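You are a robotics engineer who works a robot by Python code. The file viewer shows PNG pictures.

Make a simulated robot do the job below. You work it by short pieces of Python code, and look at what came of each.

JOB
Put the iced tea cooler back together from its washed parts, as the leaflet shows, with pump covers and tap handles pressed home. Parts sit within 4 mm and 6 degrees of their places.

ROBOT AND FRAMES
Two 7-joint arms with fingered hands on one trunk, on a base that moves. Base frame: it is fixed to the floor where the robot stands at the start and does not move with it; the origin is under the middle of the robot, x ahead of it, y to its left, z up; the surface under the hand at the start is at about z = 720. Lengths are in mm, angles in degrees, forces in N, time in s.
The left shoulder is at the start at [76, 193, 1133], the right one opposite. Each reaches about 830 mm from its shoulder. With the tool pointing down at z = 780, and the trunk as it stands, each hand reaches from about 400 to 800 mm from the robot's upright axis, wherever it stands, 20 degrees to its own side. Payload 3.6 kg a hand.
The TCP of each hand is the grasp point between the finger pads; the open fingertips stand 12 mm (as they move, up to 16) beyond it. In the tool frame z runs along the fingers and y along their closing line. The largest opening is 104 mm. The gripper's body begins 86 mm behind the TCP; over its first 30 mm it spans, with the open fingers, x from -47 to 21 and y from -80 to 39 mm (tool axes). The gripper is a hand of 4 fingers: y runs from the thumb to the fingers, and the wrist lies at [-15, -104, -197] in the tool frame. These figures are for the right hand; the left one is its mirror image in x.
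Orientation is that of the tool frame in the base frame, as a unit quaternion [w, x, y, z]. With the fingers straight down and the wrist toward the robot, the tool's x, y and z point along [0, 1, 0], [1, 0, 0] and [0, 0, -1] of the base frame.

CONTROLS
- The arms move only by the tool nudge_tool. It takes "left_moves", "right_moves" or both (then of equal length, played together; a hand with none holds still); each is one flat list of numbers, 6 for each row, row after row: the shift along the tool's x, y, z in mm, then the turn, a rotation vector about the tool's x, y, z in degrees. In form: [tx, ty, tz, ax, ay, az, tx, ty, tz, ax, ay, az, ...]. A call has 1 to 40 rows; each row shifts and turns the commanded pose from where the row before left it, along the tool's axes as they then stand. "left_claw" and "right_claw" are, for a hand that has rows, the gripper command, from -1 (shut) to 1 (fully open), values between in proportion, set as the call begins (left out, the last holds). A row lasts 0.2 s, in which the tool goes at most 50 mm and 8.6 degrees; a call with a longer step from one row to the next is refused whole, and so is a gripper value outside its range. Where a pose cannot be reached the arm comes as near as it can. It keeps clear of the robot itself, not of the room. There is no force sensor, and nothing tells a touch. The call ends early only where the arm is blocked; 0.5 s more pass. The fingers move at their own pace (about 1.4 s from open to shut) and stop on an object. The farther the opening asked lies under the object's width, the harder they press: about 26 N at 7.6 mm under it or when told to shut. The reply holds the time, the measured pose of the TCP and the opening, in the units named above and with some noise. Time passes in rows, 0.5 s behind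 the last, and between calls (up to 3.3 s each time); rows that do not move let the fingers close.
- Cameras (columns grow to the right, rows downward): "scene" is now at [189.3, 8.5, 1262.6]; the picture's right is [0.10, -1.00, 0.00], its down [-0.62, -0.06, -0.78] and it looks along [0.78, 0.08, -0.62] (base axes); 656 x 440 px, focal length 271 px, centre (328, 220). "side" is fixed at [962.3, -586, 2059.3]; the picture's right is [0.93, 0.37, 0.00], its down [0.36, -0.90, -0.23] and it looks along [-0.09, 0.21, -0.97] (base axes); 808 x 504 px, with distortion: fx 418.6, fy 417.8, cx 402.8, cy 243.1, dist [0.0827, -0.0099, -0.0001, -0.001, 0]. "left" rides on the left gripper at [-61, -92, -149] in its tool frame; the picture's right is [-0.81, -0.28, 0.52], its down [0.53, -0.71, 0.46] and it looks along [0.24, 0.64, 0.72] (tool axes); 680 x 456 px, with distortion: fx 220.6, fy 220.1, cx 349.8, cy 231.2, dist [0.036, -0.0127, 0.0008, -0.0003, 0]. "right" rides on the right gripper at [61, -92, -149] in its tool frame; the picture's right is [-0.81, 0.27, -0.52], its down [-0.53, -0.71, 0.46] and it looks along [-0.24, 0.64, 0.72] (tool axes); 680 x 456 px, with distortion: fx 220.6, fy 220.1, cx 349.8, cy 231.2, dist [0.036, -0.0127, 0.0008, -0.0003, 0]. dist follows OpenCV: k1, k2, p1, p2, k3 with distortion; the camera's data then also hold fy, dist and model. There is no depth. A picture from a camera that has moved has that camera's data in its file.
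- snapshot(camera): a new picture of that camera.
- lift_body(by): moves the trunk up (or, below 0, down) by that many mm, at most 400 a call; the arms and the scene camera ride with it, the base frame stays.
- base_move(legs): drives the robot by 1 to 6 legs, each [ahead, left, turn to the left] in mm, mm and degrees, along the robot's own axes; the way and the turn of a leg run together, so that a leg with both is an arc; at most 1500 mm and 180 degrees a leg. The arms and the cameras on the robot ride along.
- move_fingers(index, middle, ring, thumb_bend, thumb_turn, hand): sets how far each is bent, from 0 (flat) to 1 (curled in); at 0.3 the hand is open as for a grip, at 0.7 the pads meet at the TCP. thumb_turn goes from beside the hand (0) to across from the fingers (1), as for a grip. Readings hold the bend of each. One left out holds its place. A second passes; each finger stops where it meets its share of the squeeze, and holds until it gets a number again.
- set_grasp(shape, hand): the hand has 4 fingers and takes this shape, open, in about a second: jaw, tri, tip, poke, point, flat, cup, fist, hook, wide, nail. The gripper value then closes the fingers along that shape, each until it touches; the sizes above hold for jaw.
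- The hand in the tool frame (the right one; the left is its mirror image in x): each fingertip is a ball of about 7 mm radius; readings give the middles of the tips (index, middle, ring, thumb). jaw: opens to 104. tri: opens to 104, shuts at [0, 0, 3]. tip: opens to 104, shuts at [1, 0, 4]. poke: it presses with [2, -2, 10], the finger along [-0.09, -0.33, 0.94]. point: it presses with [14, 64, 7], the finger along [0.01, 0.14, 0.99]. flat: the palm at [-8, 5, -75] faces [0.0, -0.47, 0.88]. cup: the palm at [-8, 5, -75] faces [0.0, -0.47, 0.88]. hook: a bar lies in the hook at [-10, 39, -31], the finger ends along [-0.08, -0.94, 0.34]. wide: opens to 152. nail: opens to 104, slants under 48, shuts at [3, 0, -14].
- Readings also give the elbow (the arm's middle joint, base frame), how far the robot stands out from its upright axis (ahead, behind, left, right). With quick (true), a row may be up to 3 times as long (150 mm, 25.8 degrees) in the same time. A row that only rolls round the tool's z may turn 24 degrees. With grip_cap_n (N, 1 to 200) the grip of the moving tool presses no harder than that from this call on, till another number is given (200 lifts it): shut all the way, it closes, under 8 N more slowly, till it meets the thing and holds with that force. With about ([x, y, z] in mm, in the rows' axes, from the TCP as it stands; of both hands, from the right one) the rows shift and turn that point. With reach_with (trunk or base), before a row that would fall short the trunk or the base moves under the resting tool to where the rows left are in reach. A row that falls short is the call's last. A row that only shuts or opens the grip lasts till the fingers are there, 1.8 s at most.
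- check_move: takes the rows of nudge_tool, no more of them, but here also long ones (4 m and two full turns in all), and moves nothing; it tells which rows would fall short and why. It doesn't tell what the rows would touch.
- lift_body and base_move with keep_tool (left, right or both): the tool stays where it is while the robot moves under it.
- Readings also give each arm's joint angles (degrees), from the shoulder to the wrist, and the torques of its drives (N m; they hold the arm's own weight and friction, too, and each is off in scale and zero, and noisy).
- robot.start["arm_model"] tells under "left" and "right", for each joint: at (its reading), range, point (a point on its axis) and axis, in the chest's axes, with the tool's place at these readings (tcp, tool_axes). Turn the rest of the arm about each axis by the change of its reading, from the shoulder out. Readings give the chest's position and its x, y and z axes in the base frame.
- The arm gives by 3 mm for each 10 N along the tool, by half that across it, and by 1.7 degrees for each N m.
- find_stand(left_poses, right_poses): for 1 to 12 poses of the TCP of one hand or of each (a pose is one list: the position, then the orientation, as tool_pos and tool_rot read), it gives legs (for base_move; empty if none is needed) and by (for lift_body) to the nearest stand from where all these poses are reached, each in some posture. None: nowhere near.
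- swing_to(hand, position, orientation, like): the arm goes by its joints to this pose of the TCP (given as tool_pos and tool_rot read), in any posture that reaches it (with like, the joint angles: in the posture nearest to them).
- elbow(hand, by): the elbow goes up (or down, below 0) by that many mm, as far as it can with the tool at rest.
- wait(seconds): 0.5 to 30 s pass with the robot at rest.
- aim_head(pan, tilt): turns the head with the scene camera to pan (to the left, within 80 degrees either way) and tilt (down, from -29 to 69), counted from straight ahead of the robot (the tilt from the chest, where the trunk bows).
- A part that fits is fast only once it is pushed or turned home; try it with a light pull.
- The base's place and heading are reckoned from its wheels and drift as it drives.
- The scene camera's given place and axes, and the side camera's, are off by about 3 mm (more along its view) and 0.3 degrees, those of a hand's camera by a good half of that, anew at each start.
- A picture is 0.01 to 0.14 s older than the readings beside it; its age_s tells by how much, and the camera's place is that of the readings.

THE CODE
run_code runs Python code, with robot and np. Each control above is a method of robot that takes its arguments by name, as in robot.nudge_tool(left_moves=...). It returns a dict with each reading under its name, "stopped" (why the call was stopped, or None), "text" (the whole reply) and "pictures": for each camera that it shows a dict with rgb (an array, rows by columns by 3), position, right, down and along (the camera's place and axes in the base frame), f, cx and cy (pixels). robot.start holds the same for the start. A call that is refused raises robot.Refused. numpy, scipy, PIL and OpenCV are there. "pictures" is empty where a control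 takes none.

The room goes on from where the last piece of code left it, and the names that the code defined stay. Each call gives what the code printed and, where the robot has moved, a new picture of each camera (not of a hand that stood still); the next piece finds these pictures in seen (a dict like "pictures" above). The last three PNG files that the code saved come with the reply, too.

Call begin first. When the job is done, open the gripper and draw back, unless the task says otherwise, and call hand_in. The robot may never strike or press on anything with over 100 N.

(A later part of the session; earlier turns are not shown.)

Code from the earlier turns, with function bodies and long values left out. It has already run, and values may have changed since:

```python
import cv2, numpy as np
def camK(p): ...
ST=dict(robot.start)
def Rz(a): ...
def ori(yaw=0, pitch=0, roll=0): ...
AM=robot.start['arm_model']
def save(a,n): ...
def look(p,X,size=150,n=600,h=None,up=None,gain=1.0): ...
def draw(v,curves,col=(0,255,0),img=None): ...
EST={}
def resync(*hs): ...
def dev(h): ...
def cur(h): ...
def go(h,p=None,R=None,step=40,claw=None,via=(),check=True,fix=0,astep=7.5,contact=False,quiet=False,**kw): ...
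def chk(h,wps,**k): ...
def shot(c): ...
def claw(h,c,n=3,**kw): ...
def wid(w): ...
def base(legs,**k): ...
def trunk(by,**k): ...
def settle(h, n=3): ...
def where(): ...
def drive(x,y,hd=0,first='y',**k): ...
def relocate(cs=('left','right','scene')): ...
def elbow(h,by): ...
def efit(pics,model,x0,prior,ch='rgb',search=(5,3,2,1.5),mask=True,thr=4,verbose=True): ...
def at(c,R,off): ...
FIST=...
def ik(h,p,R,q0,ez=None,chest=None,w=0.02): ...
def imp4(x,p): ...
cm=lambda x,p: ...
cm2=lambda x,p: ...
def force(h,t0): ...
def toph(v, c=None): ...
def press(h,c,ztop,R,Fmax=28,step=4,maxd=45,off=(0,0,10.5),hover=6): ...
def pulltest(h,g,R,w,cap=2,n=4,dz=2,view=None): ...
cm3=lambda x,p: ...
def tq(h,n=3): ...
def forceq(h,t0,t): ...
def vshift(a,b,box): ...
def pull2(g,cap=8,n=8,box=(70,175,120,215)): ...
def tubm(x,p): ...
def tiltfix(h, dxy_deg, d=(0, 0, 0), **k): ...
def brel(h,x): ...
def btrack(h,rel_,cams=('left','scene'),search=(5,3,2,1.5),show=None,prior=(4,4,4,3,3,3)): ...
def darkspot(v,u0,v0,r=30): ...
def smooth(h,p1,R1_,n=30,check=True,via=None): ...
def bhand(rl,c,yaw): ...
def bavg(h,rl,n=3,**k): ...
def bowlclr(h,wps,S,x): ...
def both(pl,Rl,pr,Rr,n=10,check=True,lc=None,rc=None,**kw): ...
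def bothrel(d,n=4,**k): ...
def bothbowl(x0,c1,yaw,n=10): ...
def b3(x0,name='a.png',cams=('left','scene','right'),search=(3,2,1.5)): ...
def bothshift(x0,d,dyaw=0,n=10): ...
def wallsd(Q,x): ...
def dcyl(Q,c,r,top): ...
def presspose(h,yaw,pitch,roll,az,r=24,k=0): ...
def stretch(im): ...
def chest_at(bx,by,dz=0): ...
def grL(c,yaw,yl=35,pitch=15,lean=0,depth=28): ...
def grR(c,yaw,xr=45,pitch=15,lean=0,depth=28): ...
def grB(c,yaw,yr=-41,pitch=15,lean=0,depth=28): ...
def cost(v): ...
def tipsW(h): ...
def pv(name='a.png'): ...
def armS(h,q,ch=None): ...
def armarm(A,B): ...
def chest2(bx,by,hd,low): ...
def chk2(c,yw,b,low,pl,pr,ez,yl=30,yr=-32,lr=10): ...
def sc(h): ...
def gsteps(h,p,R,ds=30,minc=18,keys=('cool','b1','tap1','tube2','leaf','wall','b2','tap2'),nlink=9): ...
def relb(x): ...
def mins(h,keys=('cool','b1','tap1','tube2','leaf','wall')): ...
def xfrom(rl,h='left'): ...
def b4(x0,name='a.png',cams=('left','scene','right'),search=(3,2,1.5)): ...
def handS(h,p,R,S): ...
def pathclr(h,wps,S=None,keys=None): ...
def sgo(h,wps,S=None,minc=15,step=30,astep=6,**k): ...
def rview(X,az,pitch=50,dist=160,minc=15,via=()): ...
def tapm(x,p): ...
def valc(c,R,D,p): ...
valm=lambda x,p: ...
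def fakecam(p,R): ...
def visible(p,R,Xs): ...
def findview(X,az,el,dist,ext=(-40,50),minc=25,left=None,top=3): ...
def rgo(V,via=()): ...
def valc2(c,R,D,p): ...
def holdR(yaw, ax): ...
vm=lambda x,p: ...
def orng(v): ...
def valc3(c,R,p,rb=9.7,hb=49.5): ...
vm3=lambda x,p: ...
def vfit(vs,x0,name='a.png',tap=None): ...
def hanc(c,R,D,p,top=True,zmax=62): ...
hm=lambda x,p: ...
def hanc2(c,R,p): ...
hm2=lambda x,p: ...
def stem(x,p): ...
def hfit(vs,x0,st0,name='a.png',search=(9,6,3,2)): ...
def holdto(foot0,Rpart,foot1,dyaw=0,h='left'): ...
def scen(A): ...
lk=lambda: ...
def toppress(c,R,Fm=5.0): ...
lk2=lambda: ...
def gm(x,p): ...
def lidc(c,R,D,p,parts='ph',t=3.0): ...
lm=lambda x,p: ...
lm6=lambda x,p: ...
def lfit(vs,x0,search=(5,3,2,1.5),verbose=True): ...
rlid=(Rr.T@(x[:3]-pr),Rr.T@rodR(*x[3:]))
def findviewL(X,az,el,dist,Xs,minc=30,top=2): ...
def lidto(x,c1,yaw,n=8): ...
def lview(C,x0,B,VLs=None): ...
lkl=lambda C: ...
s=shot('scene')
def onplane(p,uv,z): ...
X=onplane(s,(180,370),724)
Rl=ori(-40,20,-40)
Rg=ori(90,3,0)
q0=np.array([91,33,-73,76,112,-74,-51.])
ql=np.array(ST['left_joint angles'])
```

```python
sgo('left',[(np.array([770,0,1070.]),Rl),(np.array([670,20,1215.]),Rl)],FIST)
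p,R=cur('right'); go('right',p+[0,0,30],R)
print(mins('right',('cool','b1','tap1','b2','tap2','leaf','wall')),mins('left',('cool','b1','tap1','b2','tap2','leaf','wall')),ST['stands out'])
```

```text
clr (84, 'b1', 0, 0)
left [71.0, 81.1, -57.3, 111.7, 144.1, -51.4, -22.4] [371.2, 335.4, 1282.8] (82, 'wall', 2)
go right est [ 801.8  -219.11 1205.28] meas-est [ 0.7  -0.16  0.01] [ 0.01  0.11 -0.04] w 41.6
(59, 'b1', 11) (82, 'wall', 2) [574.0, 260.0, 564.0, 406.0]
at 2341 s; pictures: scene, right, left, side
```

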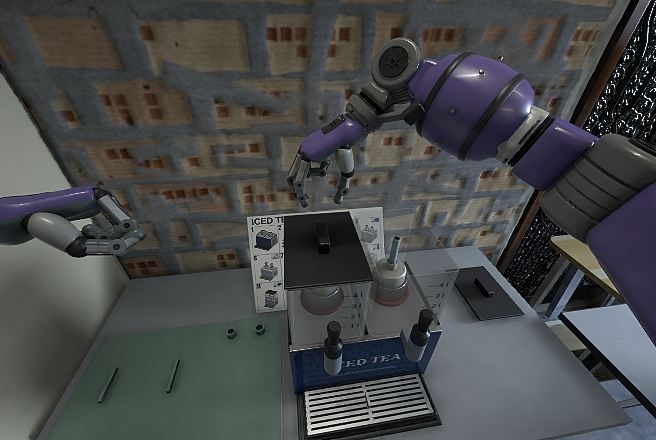

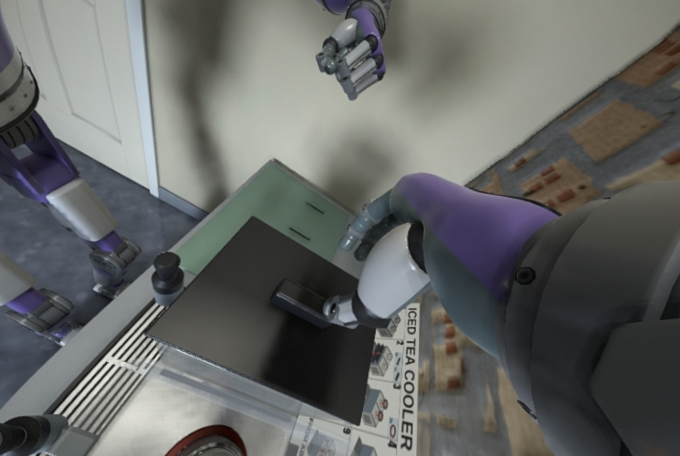

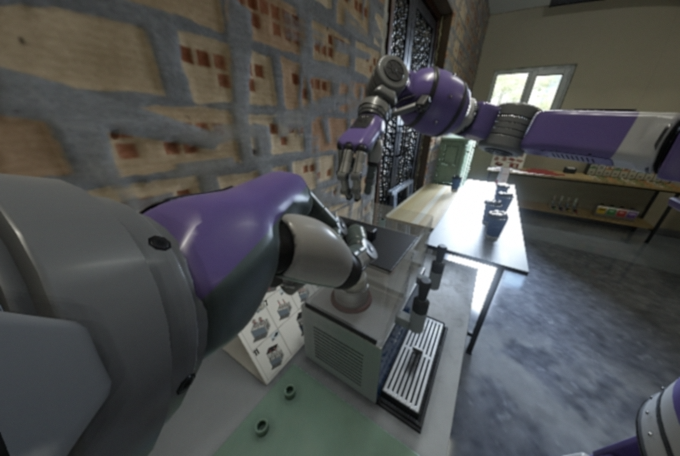

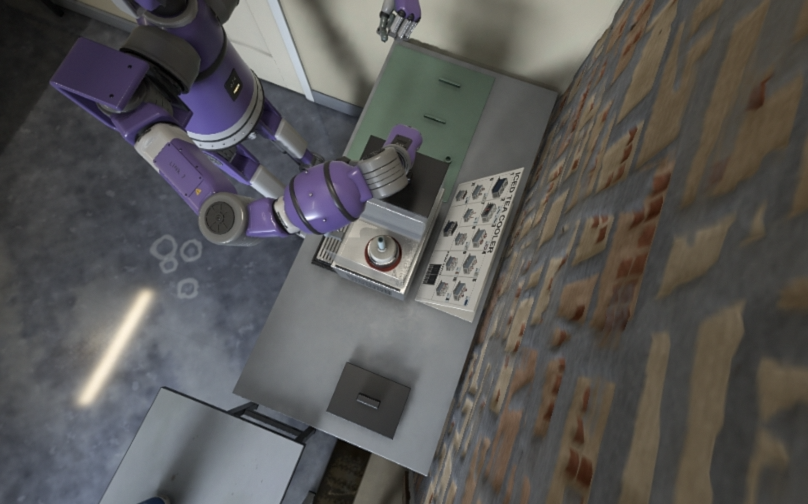

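```python
drive(300,-690,0)
p,R=cur('left'); go('left',p+[-20,20,95],R)
drive(348,-690,12,first='x')
print(where(),ST['stands out'])
relocate()
print(mins('right',('cool','b1','tap1','b2','tap2','leaf','wall')),mins('left',('cool','b1','tap1','b2','tap2','leaf','wall')),cur('right')[0],cur('left')[0])
```

```text
base None [302.0, -676.7, 1.1]
go left est [ 648.07 -475.49 1311.28] meas-est [ 0.34 -0.18  0.82] [ 0.03 -0.05  0.08] w 96.2
base None [353.8, -688.4, 12.3]
(np.float64(349.70109453960515), np.float64(-690.9837870581259), np.float64(11.433107995542898)) [574.0, 260.0, 564.0, 407.0]
left 323; right 49; scene 2388; reloc [  2.22 -12.94  -0.    -0.     0.    -0.05] med px 1.41 0.13
where [ 351.43 -703.55   11.49]
(183, 'b2', 10) (206, 'b2', 11) [ 853.65 -656.09 1204.84] [ 650.9  -431.49 1311.53]
at 2355 s; pictures: scene, right, left, side
```

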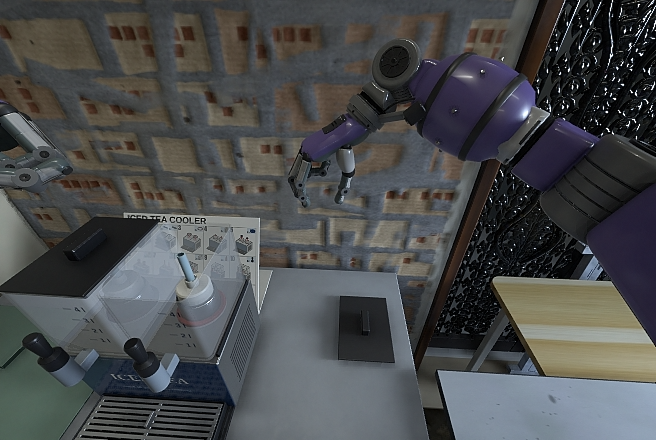

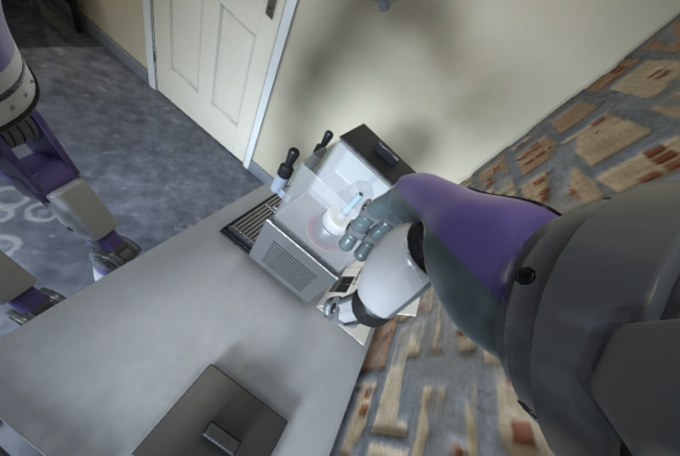

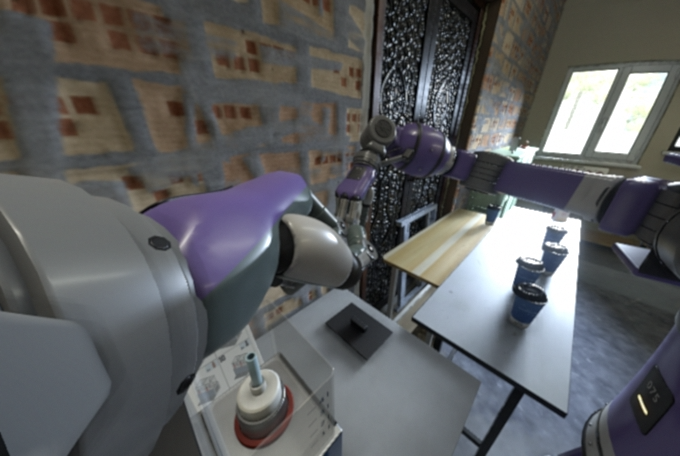

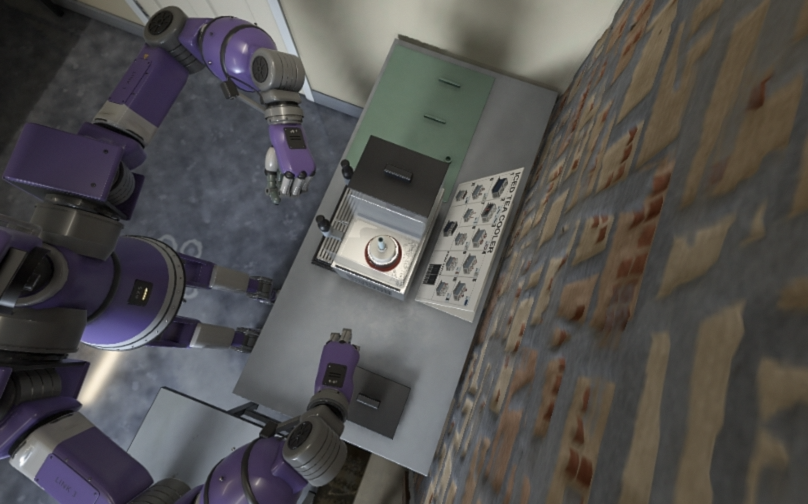

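```python
go('right',[915,-770,1130],Rg)
trunk(-90)
print(ST['right_joint angles'],ST['right_elbow'],ST['stands out'],cur('right')[0],cur('left')[0],mins('left',('cool','b1','tap1','b2','tap2','leaf','wall')))
settle('right',2); settle('left',2)
vs=[shot(c) for c in('scene','right','left')]
xl=lfit(vs,np.r_[930,-783,731.5,0,0,0],search=(8,5,3,2))
```

```text
go right est [ 914.63 -770.4  1129.9 ] meas-est [-0.39 -0.43 -0.1 ] [ 0.07 -0.03  0.17] w 41.9
trunk None [392.9, -677.8, 1213.1] [-437.0, 100.0]
[84.6, 40.7, -34.2, 85.3, 91.4, -92.5, -43.9] [717.8, -998.7, 1102.7] [589.0, 260.0, 571.0, 460.0] [ 914.65 -770.13 1042.1 ] [ 650.6  -432.08 1223.9 ] (122, 'b2', 10)
fit [ 927.07 -772.56  731.81    0.87    1.24   -0.  ] n [88, 76, 23] med [0.21, 0.26, 0.25]
at 2362 s; pictures: scene, right, left, side
```

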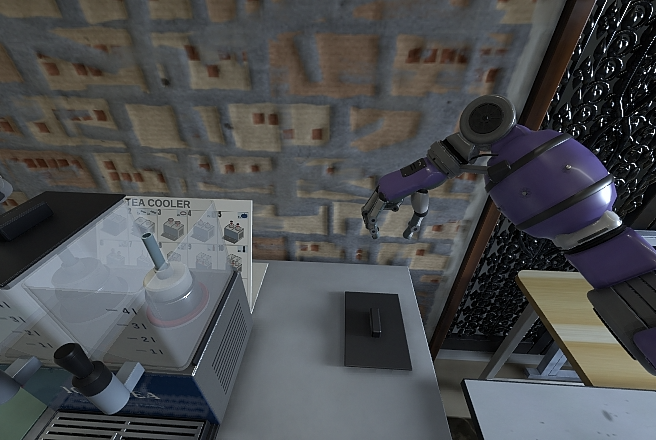

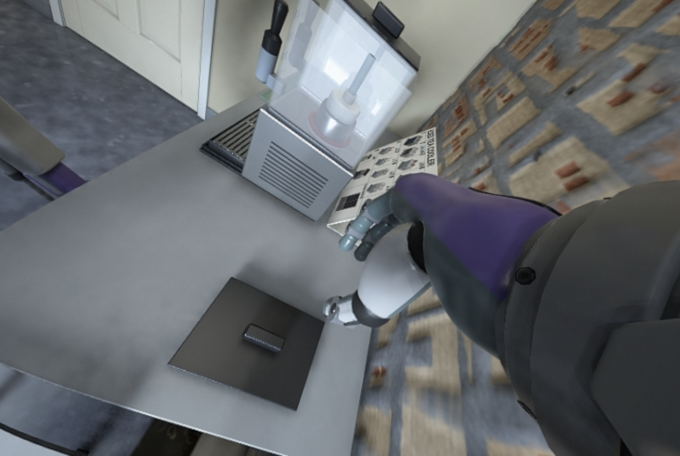

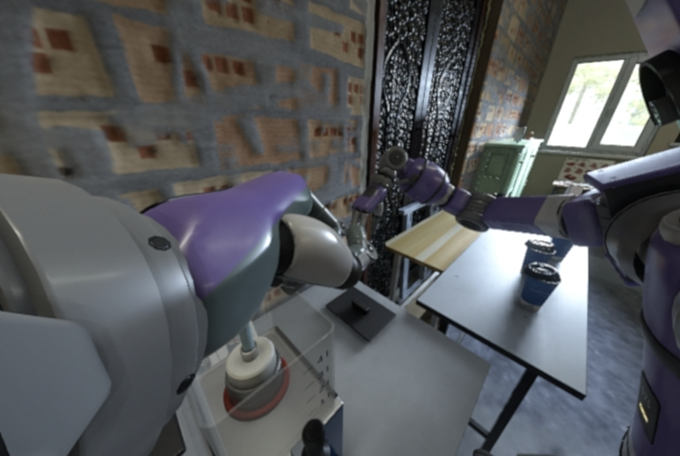

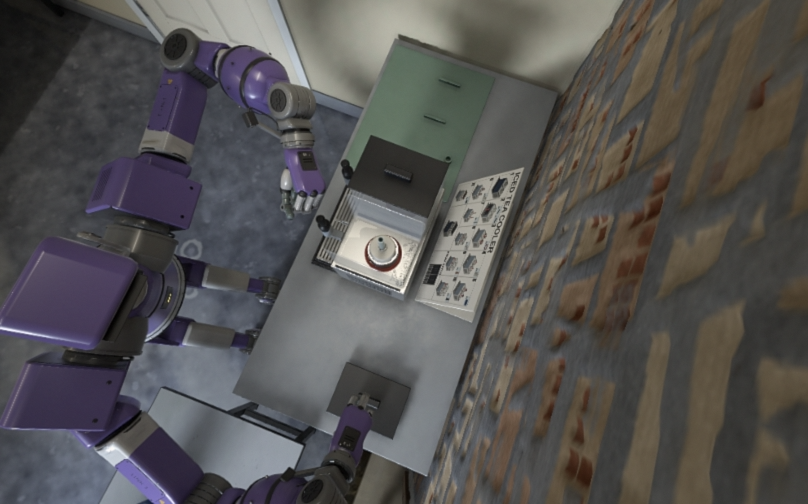

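```python
go('right',at([927,-773,850],Rg,(-0.3,0,3.5)),Rg,claw=wid(52))
print(ST['right_joint angles'],ST['right_elbow'],ST['right_fingertips'])
settle('right',2)
vs=[shot(c) for c in('scene','right')]
xl=efit(vs,lm6,np.r_[xl[:2],731.5,0,0,0],(6,6,2,.3,.3,3),search=(5,3,2,1.5),thr=3)
ims=[]
for v in vs:
    w=look(v,xl[:3],330,700,h=560,gain=1.6); ims.append(draw(w,lm6(xl,v)))
save(np.hstack(ims),'a.png')
```

```text
!! deviation [-3.1   0.31 -4.2 ] [0.44 0.2  0.01]
go right est [ 926.7  -773.18  853.5 ] meas-est [-3.1   0.31 -4.2 ] [0.44 0.2  0.01] w 51.2
[67.5, 36.4, -36.2, 72.8, 85.1, -77.1, -64.1] [683.1, -983.0, 1028.8] [[9.6, 33.3, 4.7], [-9.5, 33.0, 3.6], [-24.9, -7.3, -55.6], [-0.4, -33.9, 3.1]]
fit [ 927.2  -772.12  731.23    0.51   -0.2     0.07] n [87, 72] med [0.13, 0.13]
at 2365 s; pictures: scene, right, side, a.png
```

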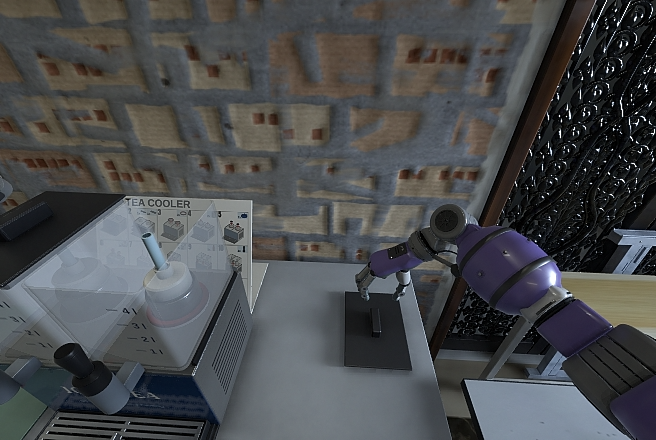

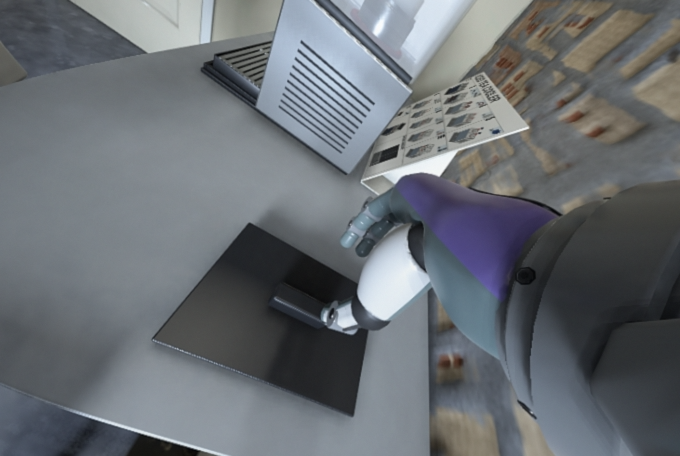

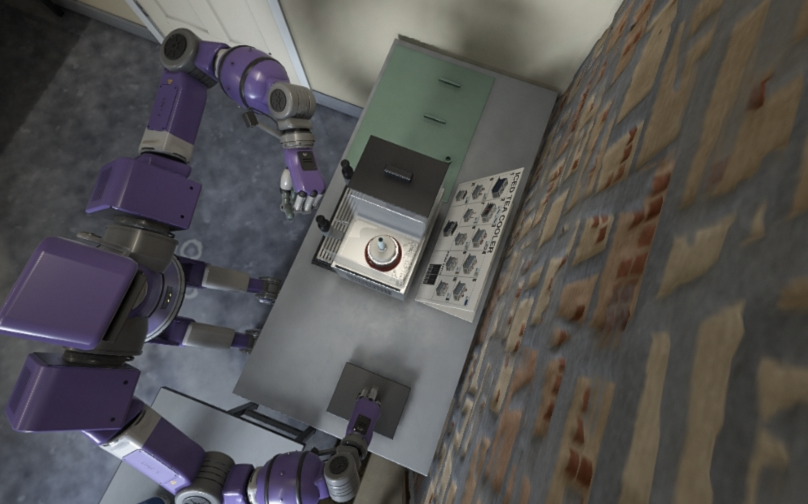

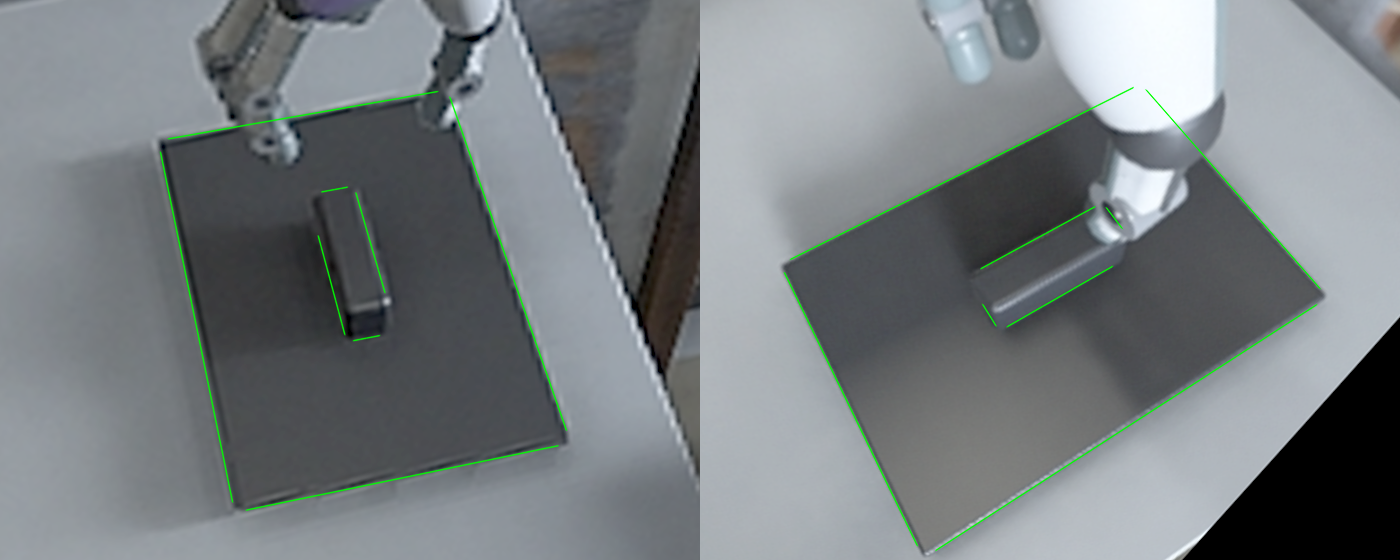

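```python
print(cur('right')[0],dev('right'),ST['chest position'],EST['right']['contact'])
settle('right',3); print(cur('right')[0],dev('right'),ST['chest position'])
Pg=at([xl[0],xl[1],747.5],Rg,(-0.3,0,3.5))
print(chk('right',[(Pg,Rg)]))
print(ik('right',Pg,Rg,np.array(ST['right_joint angles'])))
```

```text
[ 925.08 -773.13  852.46] (array([-0.19, -0.47,  2.14]), array([ 0.08,  0.05, -0.04])) [392.9, -678.0, 1213.1] False
[ 925.75 -772.62  852.69] (array([0.06, 0.31, 1.  ]), array([ 0.04,  0.03, -0.05])) [392.9, -677.9, 1213.1]
every row is in reach
right fingertips at the last pose, as now bent (base frame): [[921.0, -715.0, 749.0], [939.0, -715.0, 749.0], [955.0, -758.0, 807.0], [931.0, -782.0, 747.0]]
(array([ 65.19,  29.01, -37.79,  55.06,  83.77, -69.95, -78.94]), 0.0, array([ 671.78, -970.21, 1005.33]))
at 2369 s; pictures: scene, side
```

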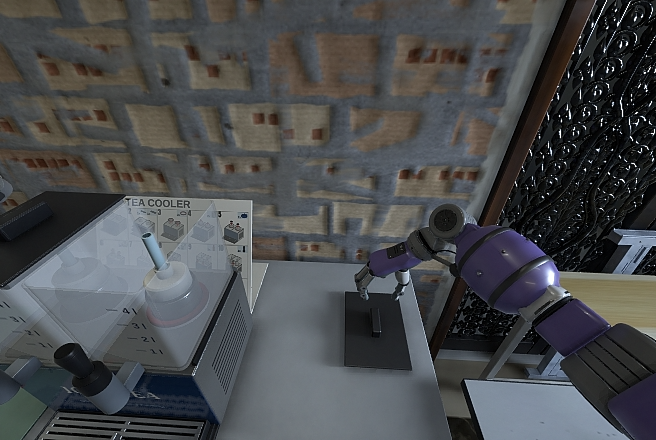

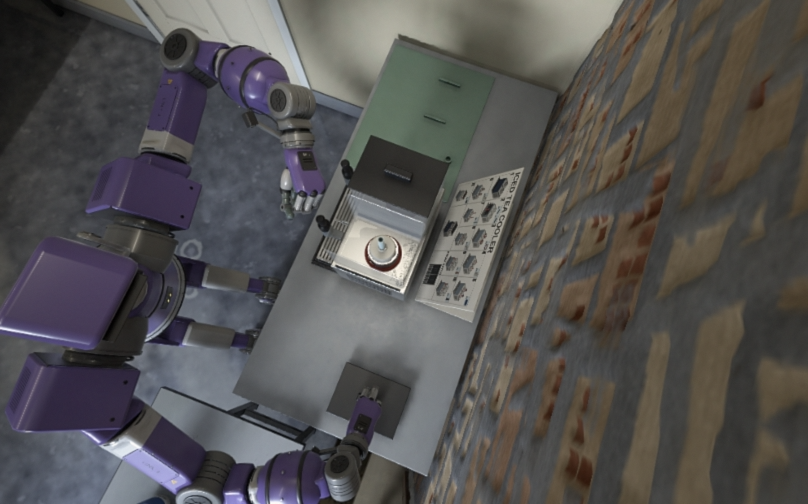

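```python
elbow('right',40); resync('right'); settle('right',3)
smooth('right',Pg+[0,0,28],Rg,8); EST['right']['contact']=False
settle('right',3)
vs=[shot(c) for c in('scene','right')]
xl=efit(vs,lm6,np.r_[xl[:2],731.5,0,0,0],(6,6,2,.3,.3,3),search=(3,2,1.5),thr=3)
Pg=at([xl[0],xl[1],xl[2]+16],Rg,(-0.3,0,3.5))
smooth('right',Pg,Rg,6); EST['right']['contact']=False
settle('right',2); print(cur('right')[0],Pg)
vs=[shot(c) for c in('scene','right')]
save(np.hstack([look(v,xl[:3]+[0,0,15],140,700,h=560,gain=1.6)['rgb'] for v in vs]),'a.png')
```

```text
elbow None [695.6, -1007.9, 1069.9] (array([ 0.16, -0.09,  0.9 ]), array([-0.07,  0.03, -0.05]))
smooth [ 926.9 -772.3  779. ] [ 1.13  1.25 -0.3 ] [73.5, 37.1, -58.1, 60.6, 99.3, -62.4, -74.5] [695.7, -980.3, 1045.4] [601.0, 260.0, 570.0, 435.0] [[9.6, 33.3, 4.7], [-9.5, 33.0, 3.6], [-0.4, -33.9, 3.1]]
fit [ 927.81 -771.99  731.33    0.41    0.02   -0.38] n [86, 66] med [0.3, 0.15]
smooth [ 927.51 -772.17  750.83] [-1.42 -1.34  0.17] [71.7, 34.4, -57.2, 55.2, 99.3, -61.6, -79.2] [692.4, -966.7, 1032.1] [599.0, 260.0, 570.0, 428.0] [[9.6, 33.3, 4.7], [-9.5, 33.0, 3.6], [-0.4, -33.9, 3.1]]
[ 927.07 -772.    751.11] [ 927.51 -772.17  750.83]
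at 2382 s; pictures: scene, right, side, a.png
```

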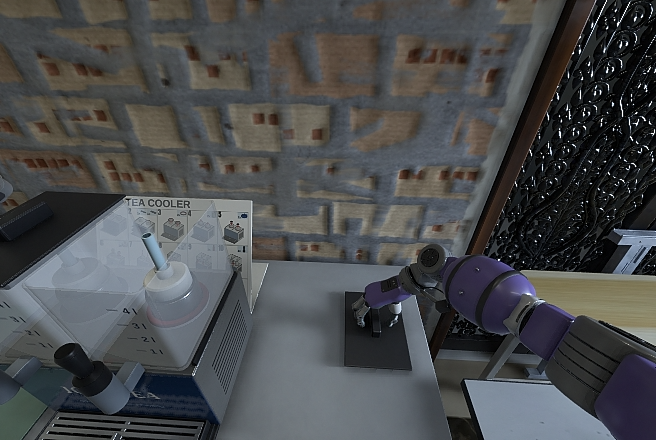

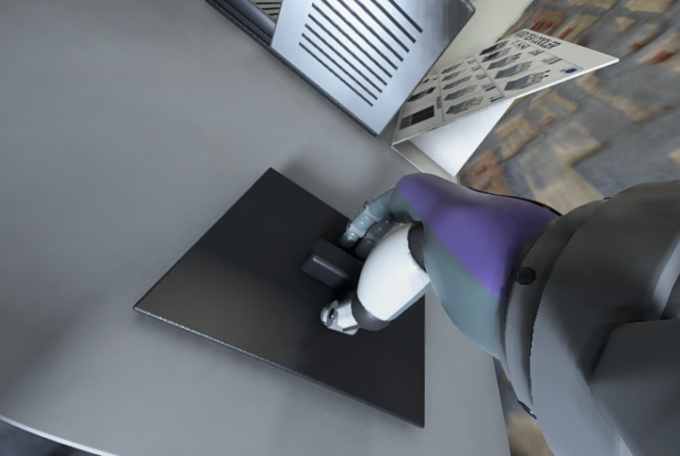

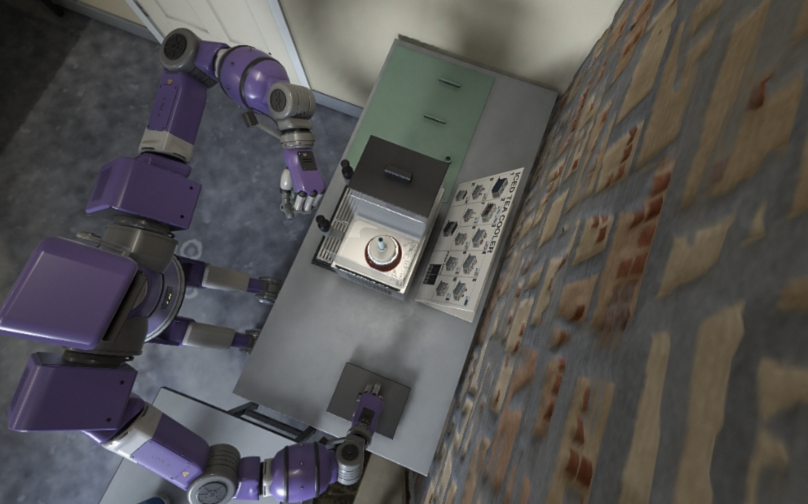

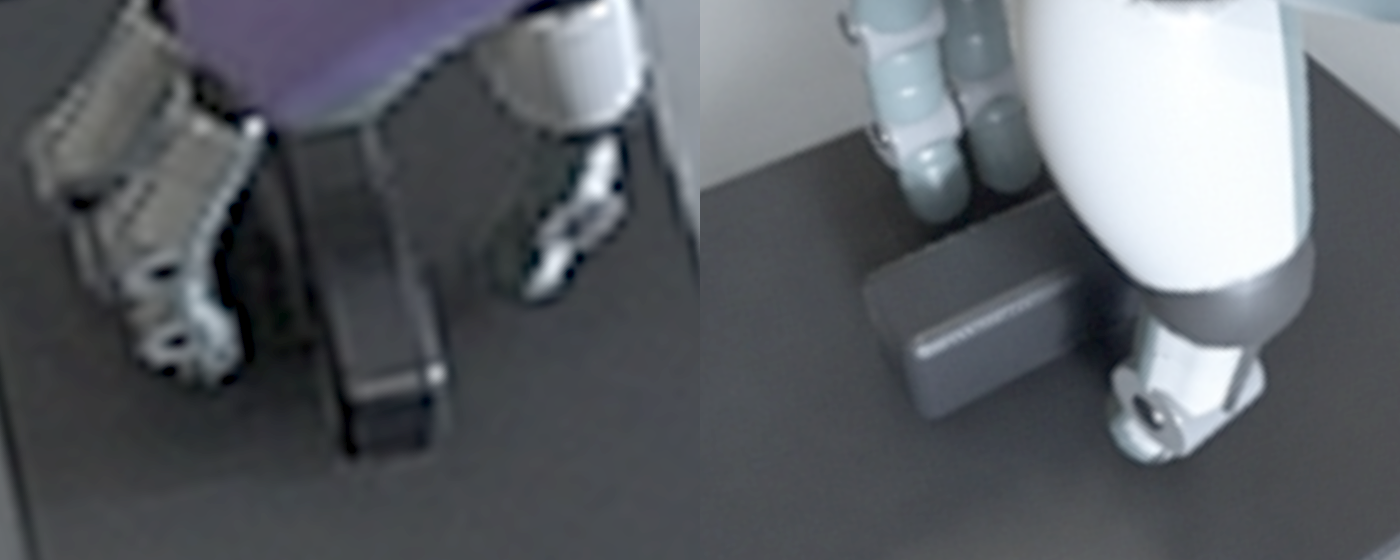

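```python
claw('right',-1,8,contact=True,grip_cap_n=12); print(ST['right_gripper_width'],ST['right_fingertips'])
p,R=cur('right'); smooth('right',p+[0,0,25],R,8)
robot.wait(seconds=0.5)
vs=[shot(c) for c in('scene','right')]
x=lfit(vs,np.r_[xl[:2],xl[2]+25,0,0,0])
p,R=cur('right'); print(R.T@(x[:3]-p), ST['right_gripper_width'], rlid)
save(np.hstack([draw(look(v,x[:3],330,700,h=560,gain=1.6),lm6(x,v)) for v in vs]),'a.png')
```

```text
16.5 [[8.4, 14.2, 4.2], [-8.8, 14.3, 3.5], [-24.0, -5.5, -65.0], [-0.4, -17.6, 2.6]]
smooth [ 927.07 -772.    776.11] [ 0.35  0.56 -0.32] [73.8, 37.4, -59.2, 60.7, 100.1, -61.6, -74.7] [694.2, -980.3, 1047.4] [600.0, 260.0, 570.0, 435.0] [[8.4, 14.2, 4.2], [-8.8, 14.3, 3.5], [-0.4, -17.6, 2.6]]
fit [ 926.04 -771.62  757.24   -0.1     0.46    1.59] n [86, 61] med [0.51, 0.22]
[ 1.   -0.57 18.87] 16.3 (array([-1.12, -3.55, 18.52]), array([[-1.  , -0.01,  0.01],
       [-0.  ,  1.  ,  0.06],
       [-0.01,  0.06, -1.  ]]))
at 2387 s; pictures: scene, right, side, a.png
```

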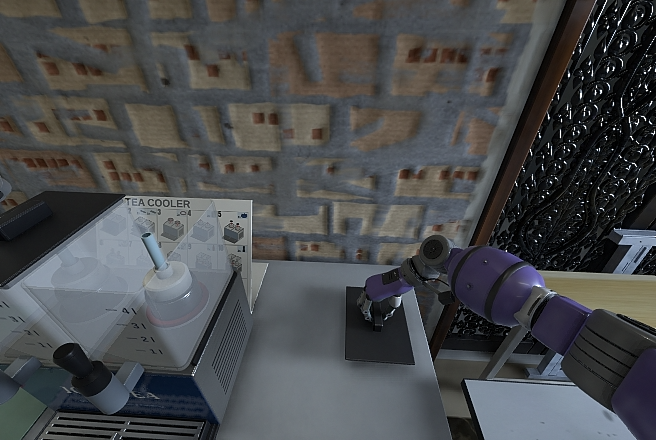

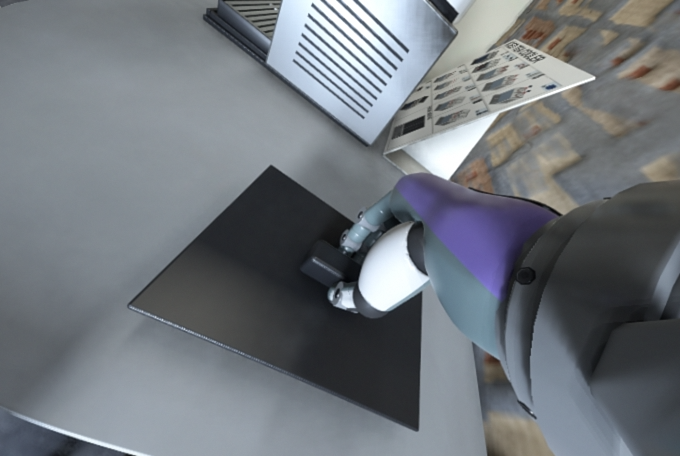

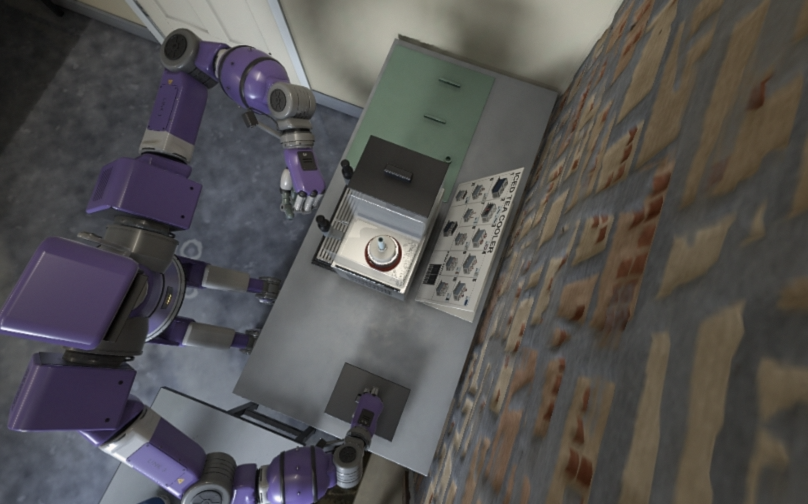

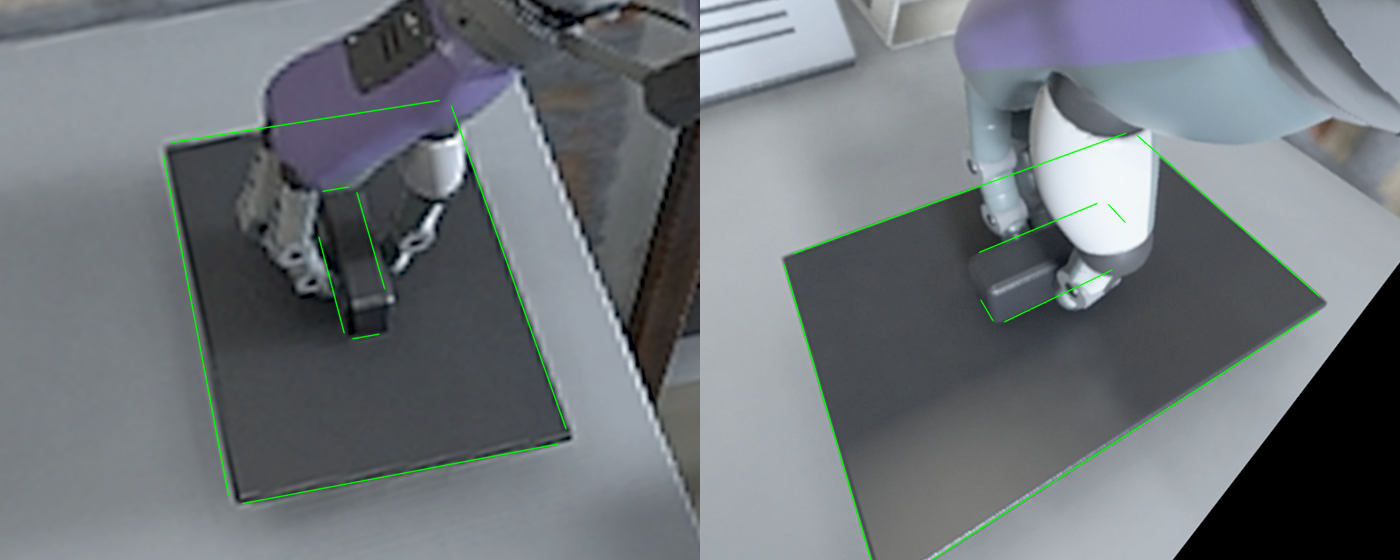

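```python
p,R=cur('right')
smooth('right',[900,-750,1000],R,22)
print(ST['right_gripper_width'])
trunk(90)
print(ST['right_joint angles'],ST['right_elbow'],ST['right_gripper_width'],cur('right')[0],cur('left')[0])
```

```text
smooth [ 900. -750. 1000.] [ 0.85 -0.71 -0.1 ] [90.6, 48.6, -56.3, 89.8, 101.0, -75.2, -43.8] [709.5, -1027.3, 1129.2] [579.0, 260.0, 570.0, 487.0] [[8.4, 14.2, 4.2], [-8.2, 13.8, 3.1], [1.5, -17.4, 2.5]]
16.4
trunk None [344.3, -689.3, 1309.2] [-527.0, 10.0]
[68.9, 33.9, -37.8, 74.0, 86.5, -87.8, -51.3] [678.6, -973.9, 1187.1] 16.4 [ 899.53 -752.09 1087.6 ] [ 652.81 -432.11 1309.8 ]
at 2393 s; pictures: scene, right, left, side
```

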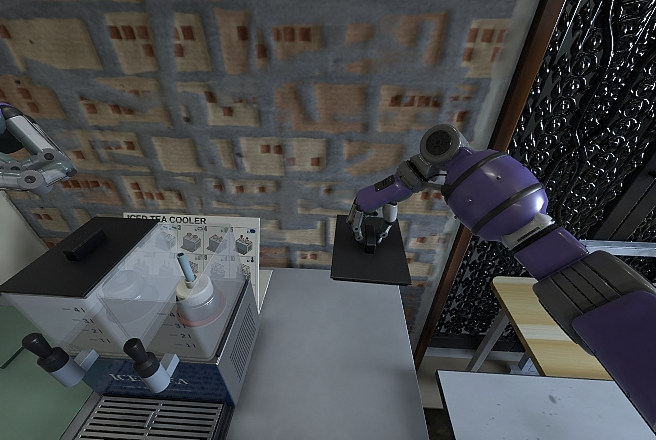

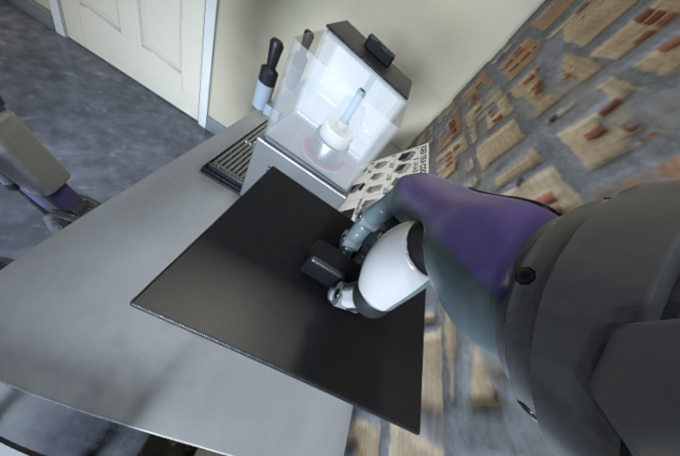

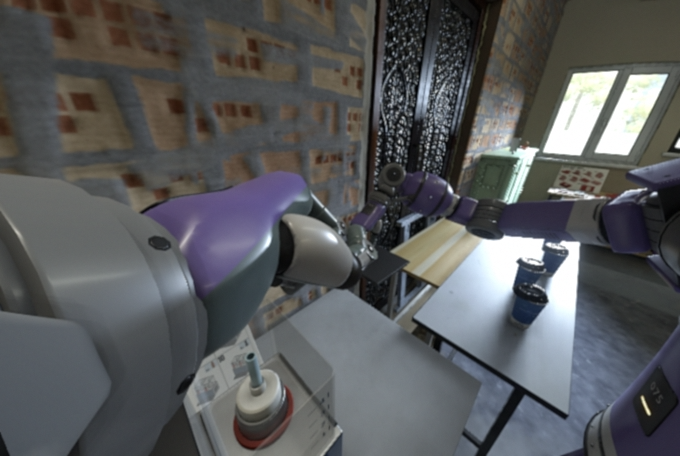

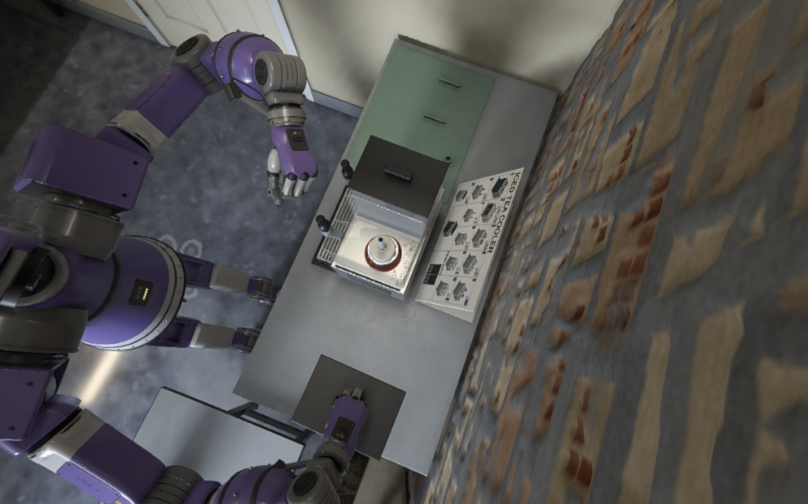

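```python
elbow('right',55); resync('right')
bx,by,hd=where()
Pt=np.array([bx,by,0])+Rz(hd)@np.array([502,-58,1200.]); Rt=Rz(hd)@Rg
smooth('right',Pt,Rt,18)
print(ST['right_gripper_width'],ST['right_joint angles'],ST['right_elbow'])
```

```text
elbow None [679.0, -1006.3, 1245.9] (array([-0.48,  1.31,  0.9 ]), array([ 0.34, -0.12, -0.  ]))
smooth [ 854.92 -660.43 1200.  ] [0.27 0.06 0.4 ] [95.1, 30.8, -64.9, 73.7, 109.0, -83.5, -45.7] [711.3, -944.2, 1293.7] [571.0, 260.0, 561.0, 407.0] [[8.4, 14.2, 4.2], [-9.1, 14.1, 2.6], [-0.1, -18.1, 2.8]]
16.4 [95.1, 30.8, -64.9, 73.7, 109.0, -83.5, -45.7] [711.3, -944.2, 1293.7]
at 2398 s; pictures: scene, right, side
```

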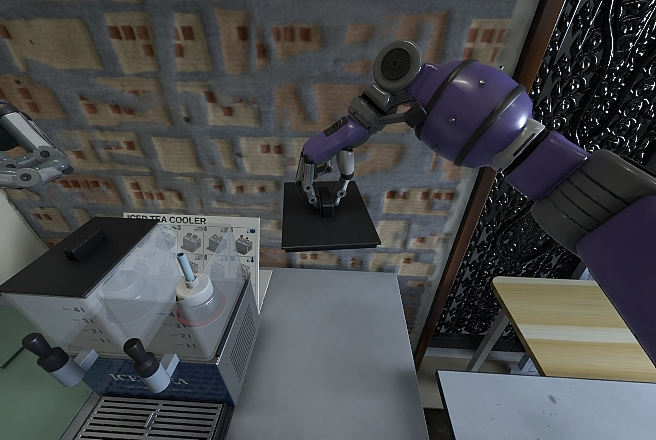

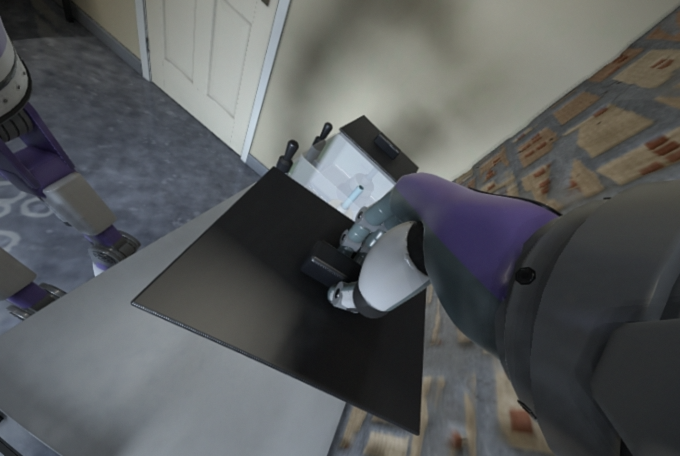

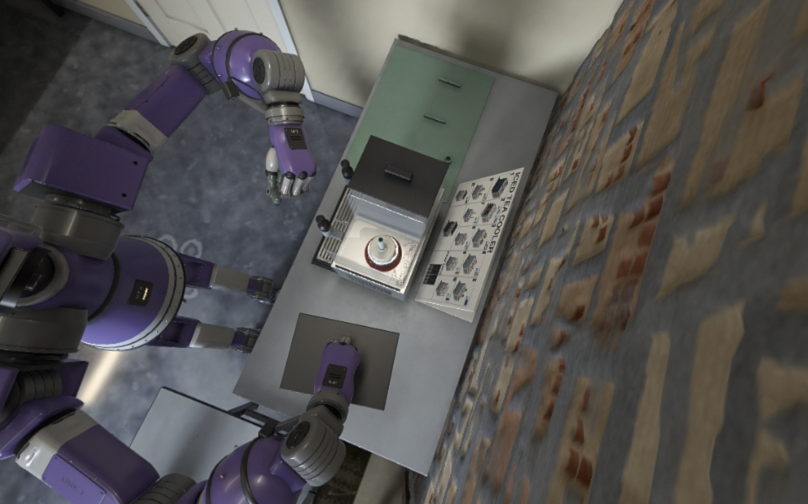

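```python
bx,by,hd=where()
base([[0,0,float(-hd)]])
drive(300,-328,0,first='x')
EST['right']['contact']=False
relocate(('left','scene'))
settle('right',3)
p,R=cur('right'); print(p,ST['right_gripper_width'])
vs=[shot(c) for c in('scene','right','left')]
x=lfit(vs,np.r_[p+R@np.array([1,-.6,18.9]),0,0,1.5])
print(R.T@(x[:3]-p))
```

```text
base None [349.4, -684.4, 1.5]
base None [301.0, -325.6, 1.8]
left 1027; scene 2676; reloc [ 1.23  2.79 -0.   -0.    0.   -0.27] med px 0.21 0.12
where [ 305.1  -334.55    0.62]
[ 808.98 -392.65 1200.28] 16.2
fit [ 810.1  -394.27 1182.37   -0.4     2.44    0.15] n [89, 59, 38] med [0.33, 0.15, 0.29]
[-1.19 -2.51 17.81]
at 2410 s; pictures: scene, right, left, side
```

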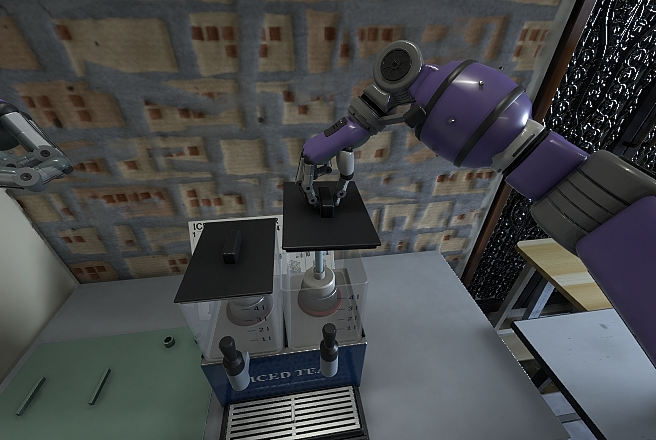

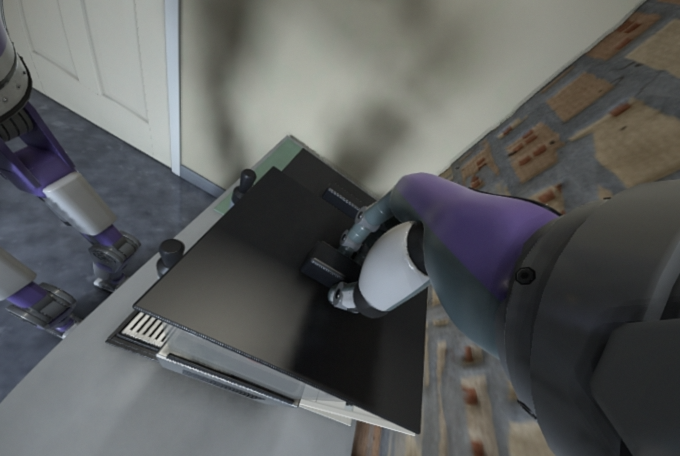

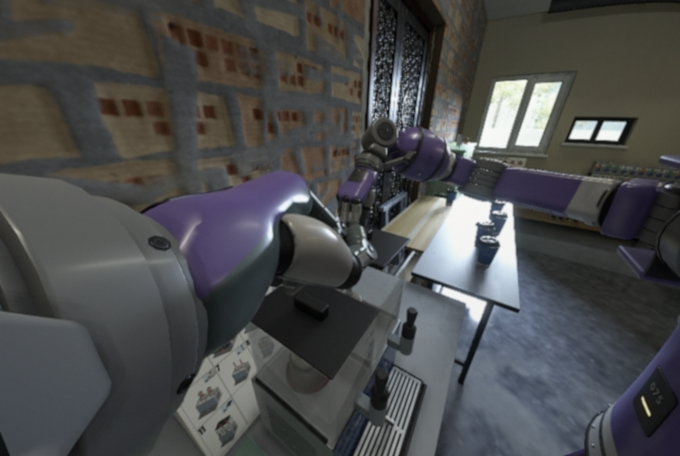

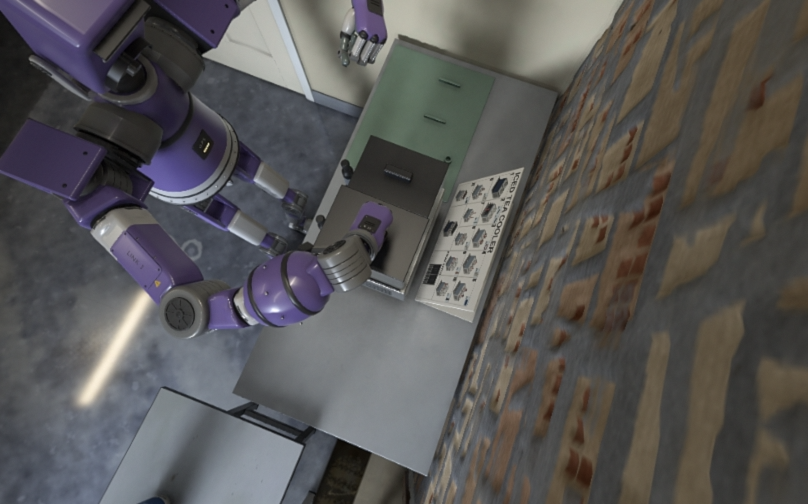

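```python
x1=lfit([vs[0],vs[2]],np.r_[801.7,-221.2,1102.7,0,0,0],search=(3,2,1.5))
C2=np.array([804,-381.8,1099.])
save(look(vs[0],C2+[-100,70,-30],400,1400,h=800,gain=1.6)['rgb'],'a.png')
```

```text
fit [ 799.6  -222.46 1104.22   -0.22   -0.52    0.35] n [90, 22] med [0.32, 0.11]
at 2410 s; pictures: a.png
```

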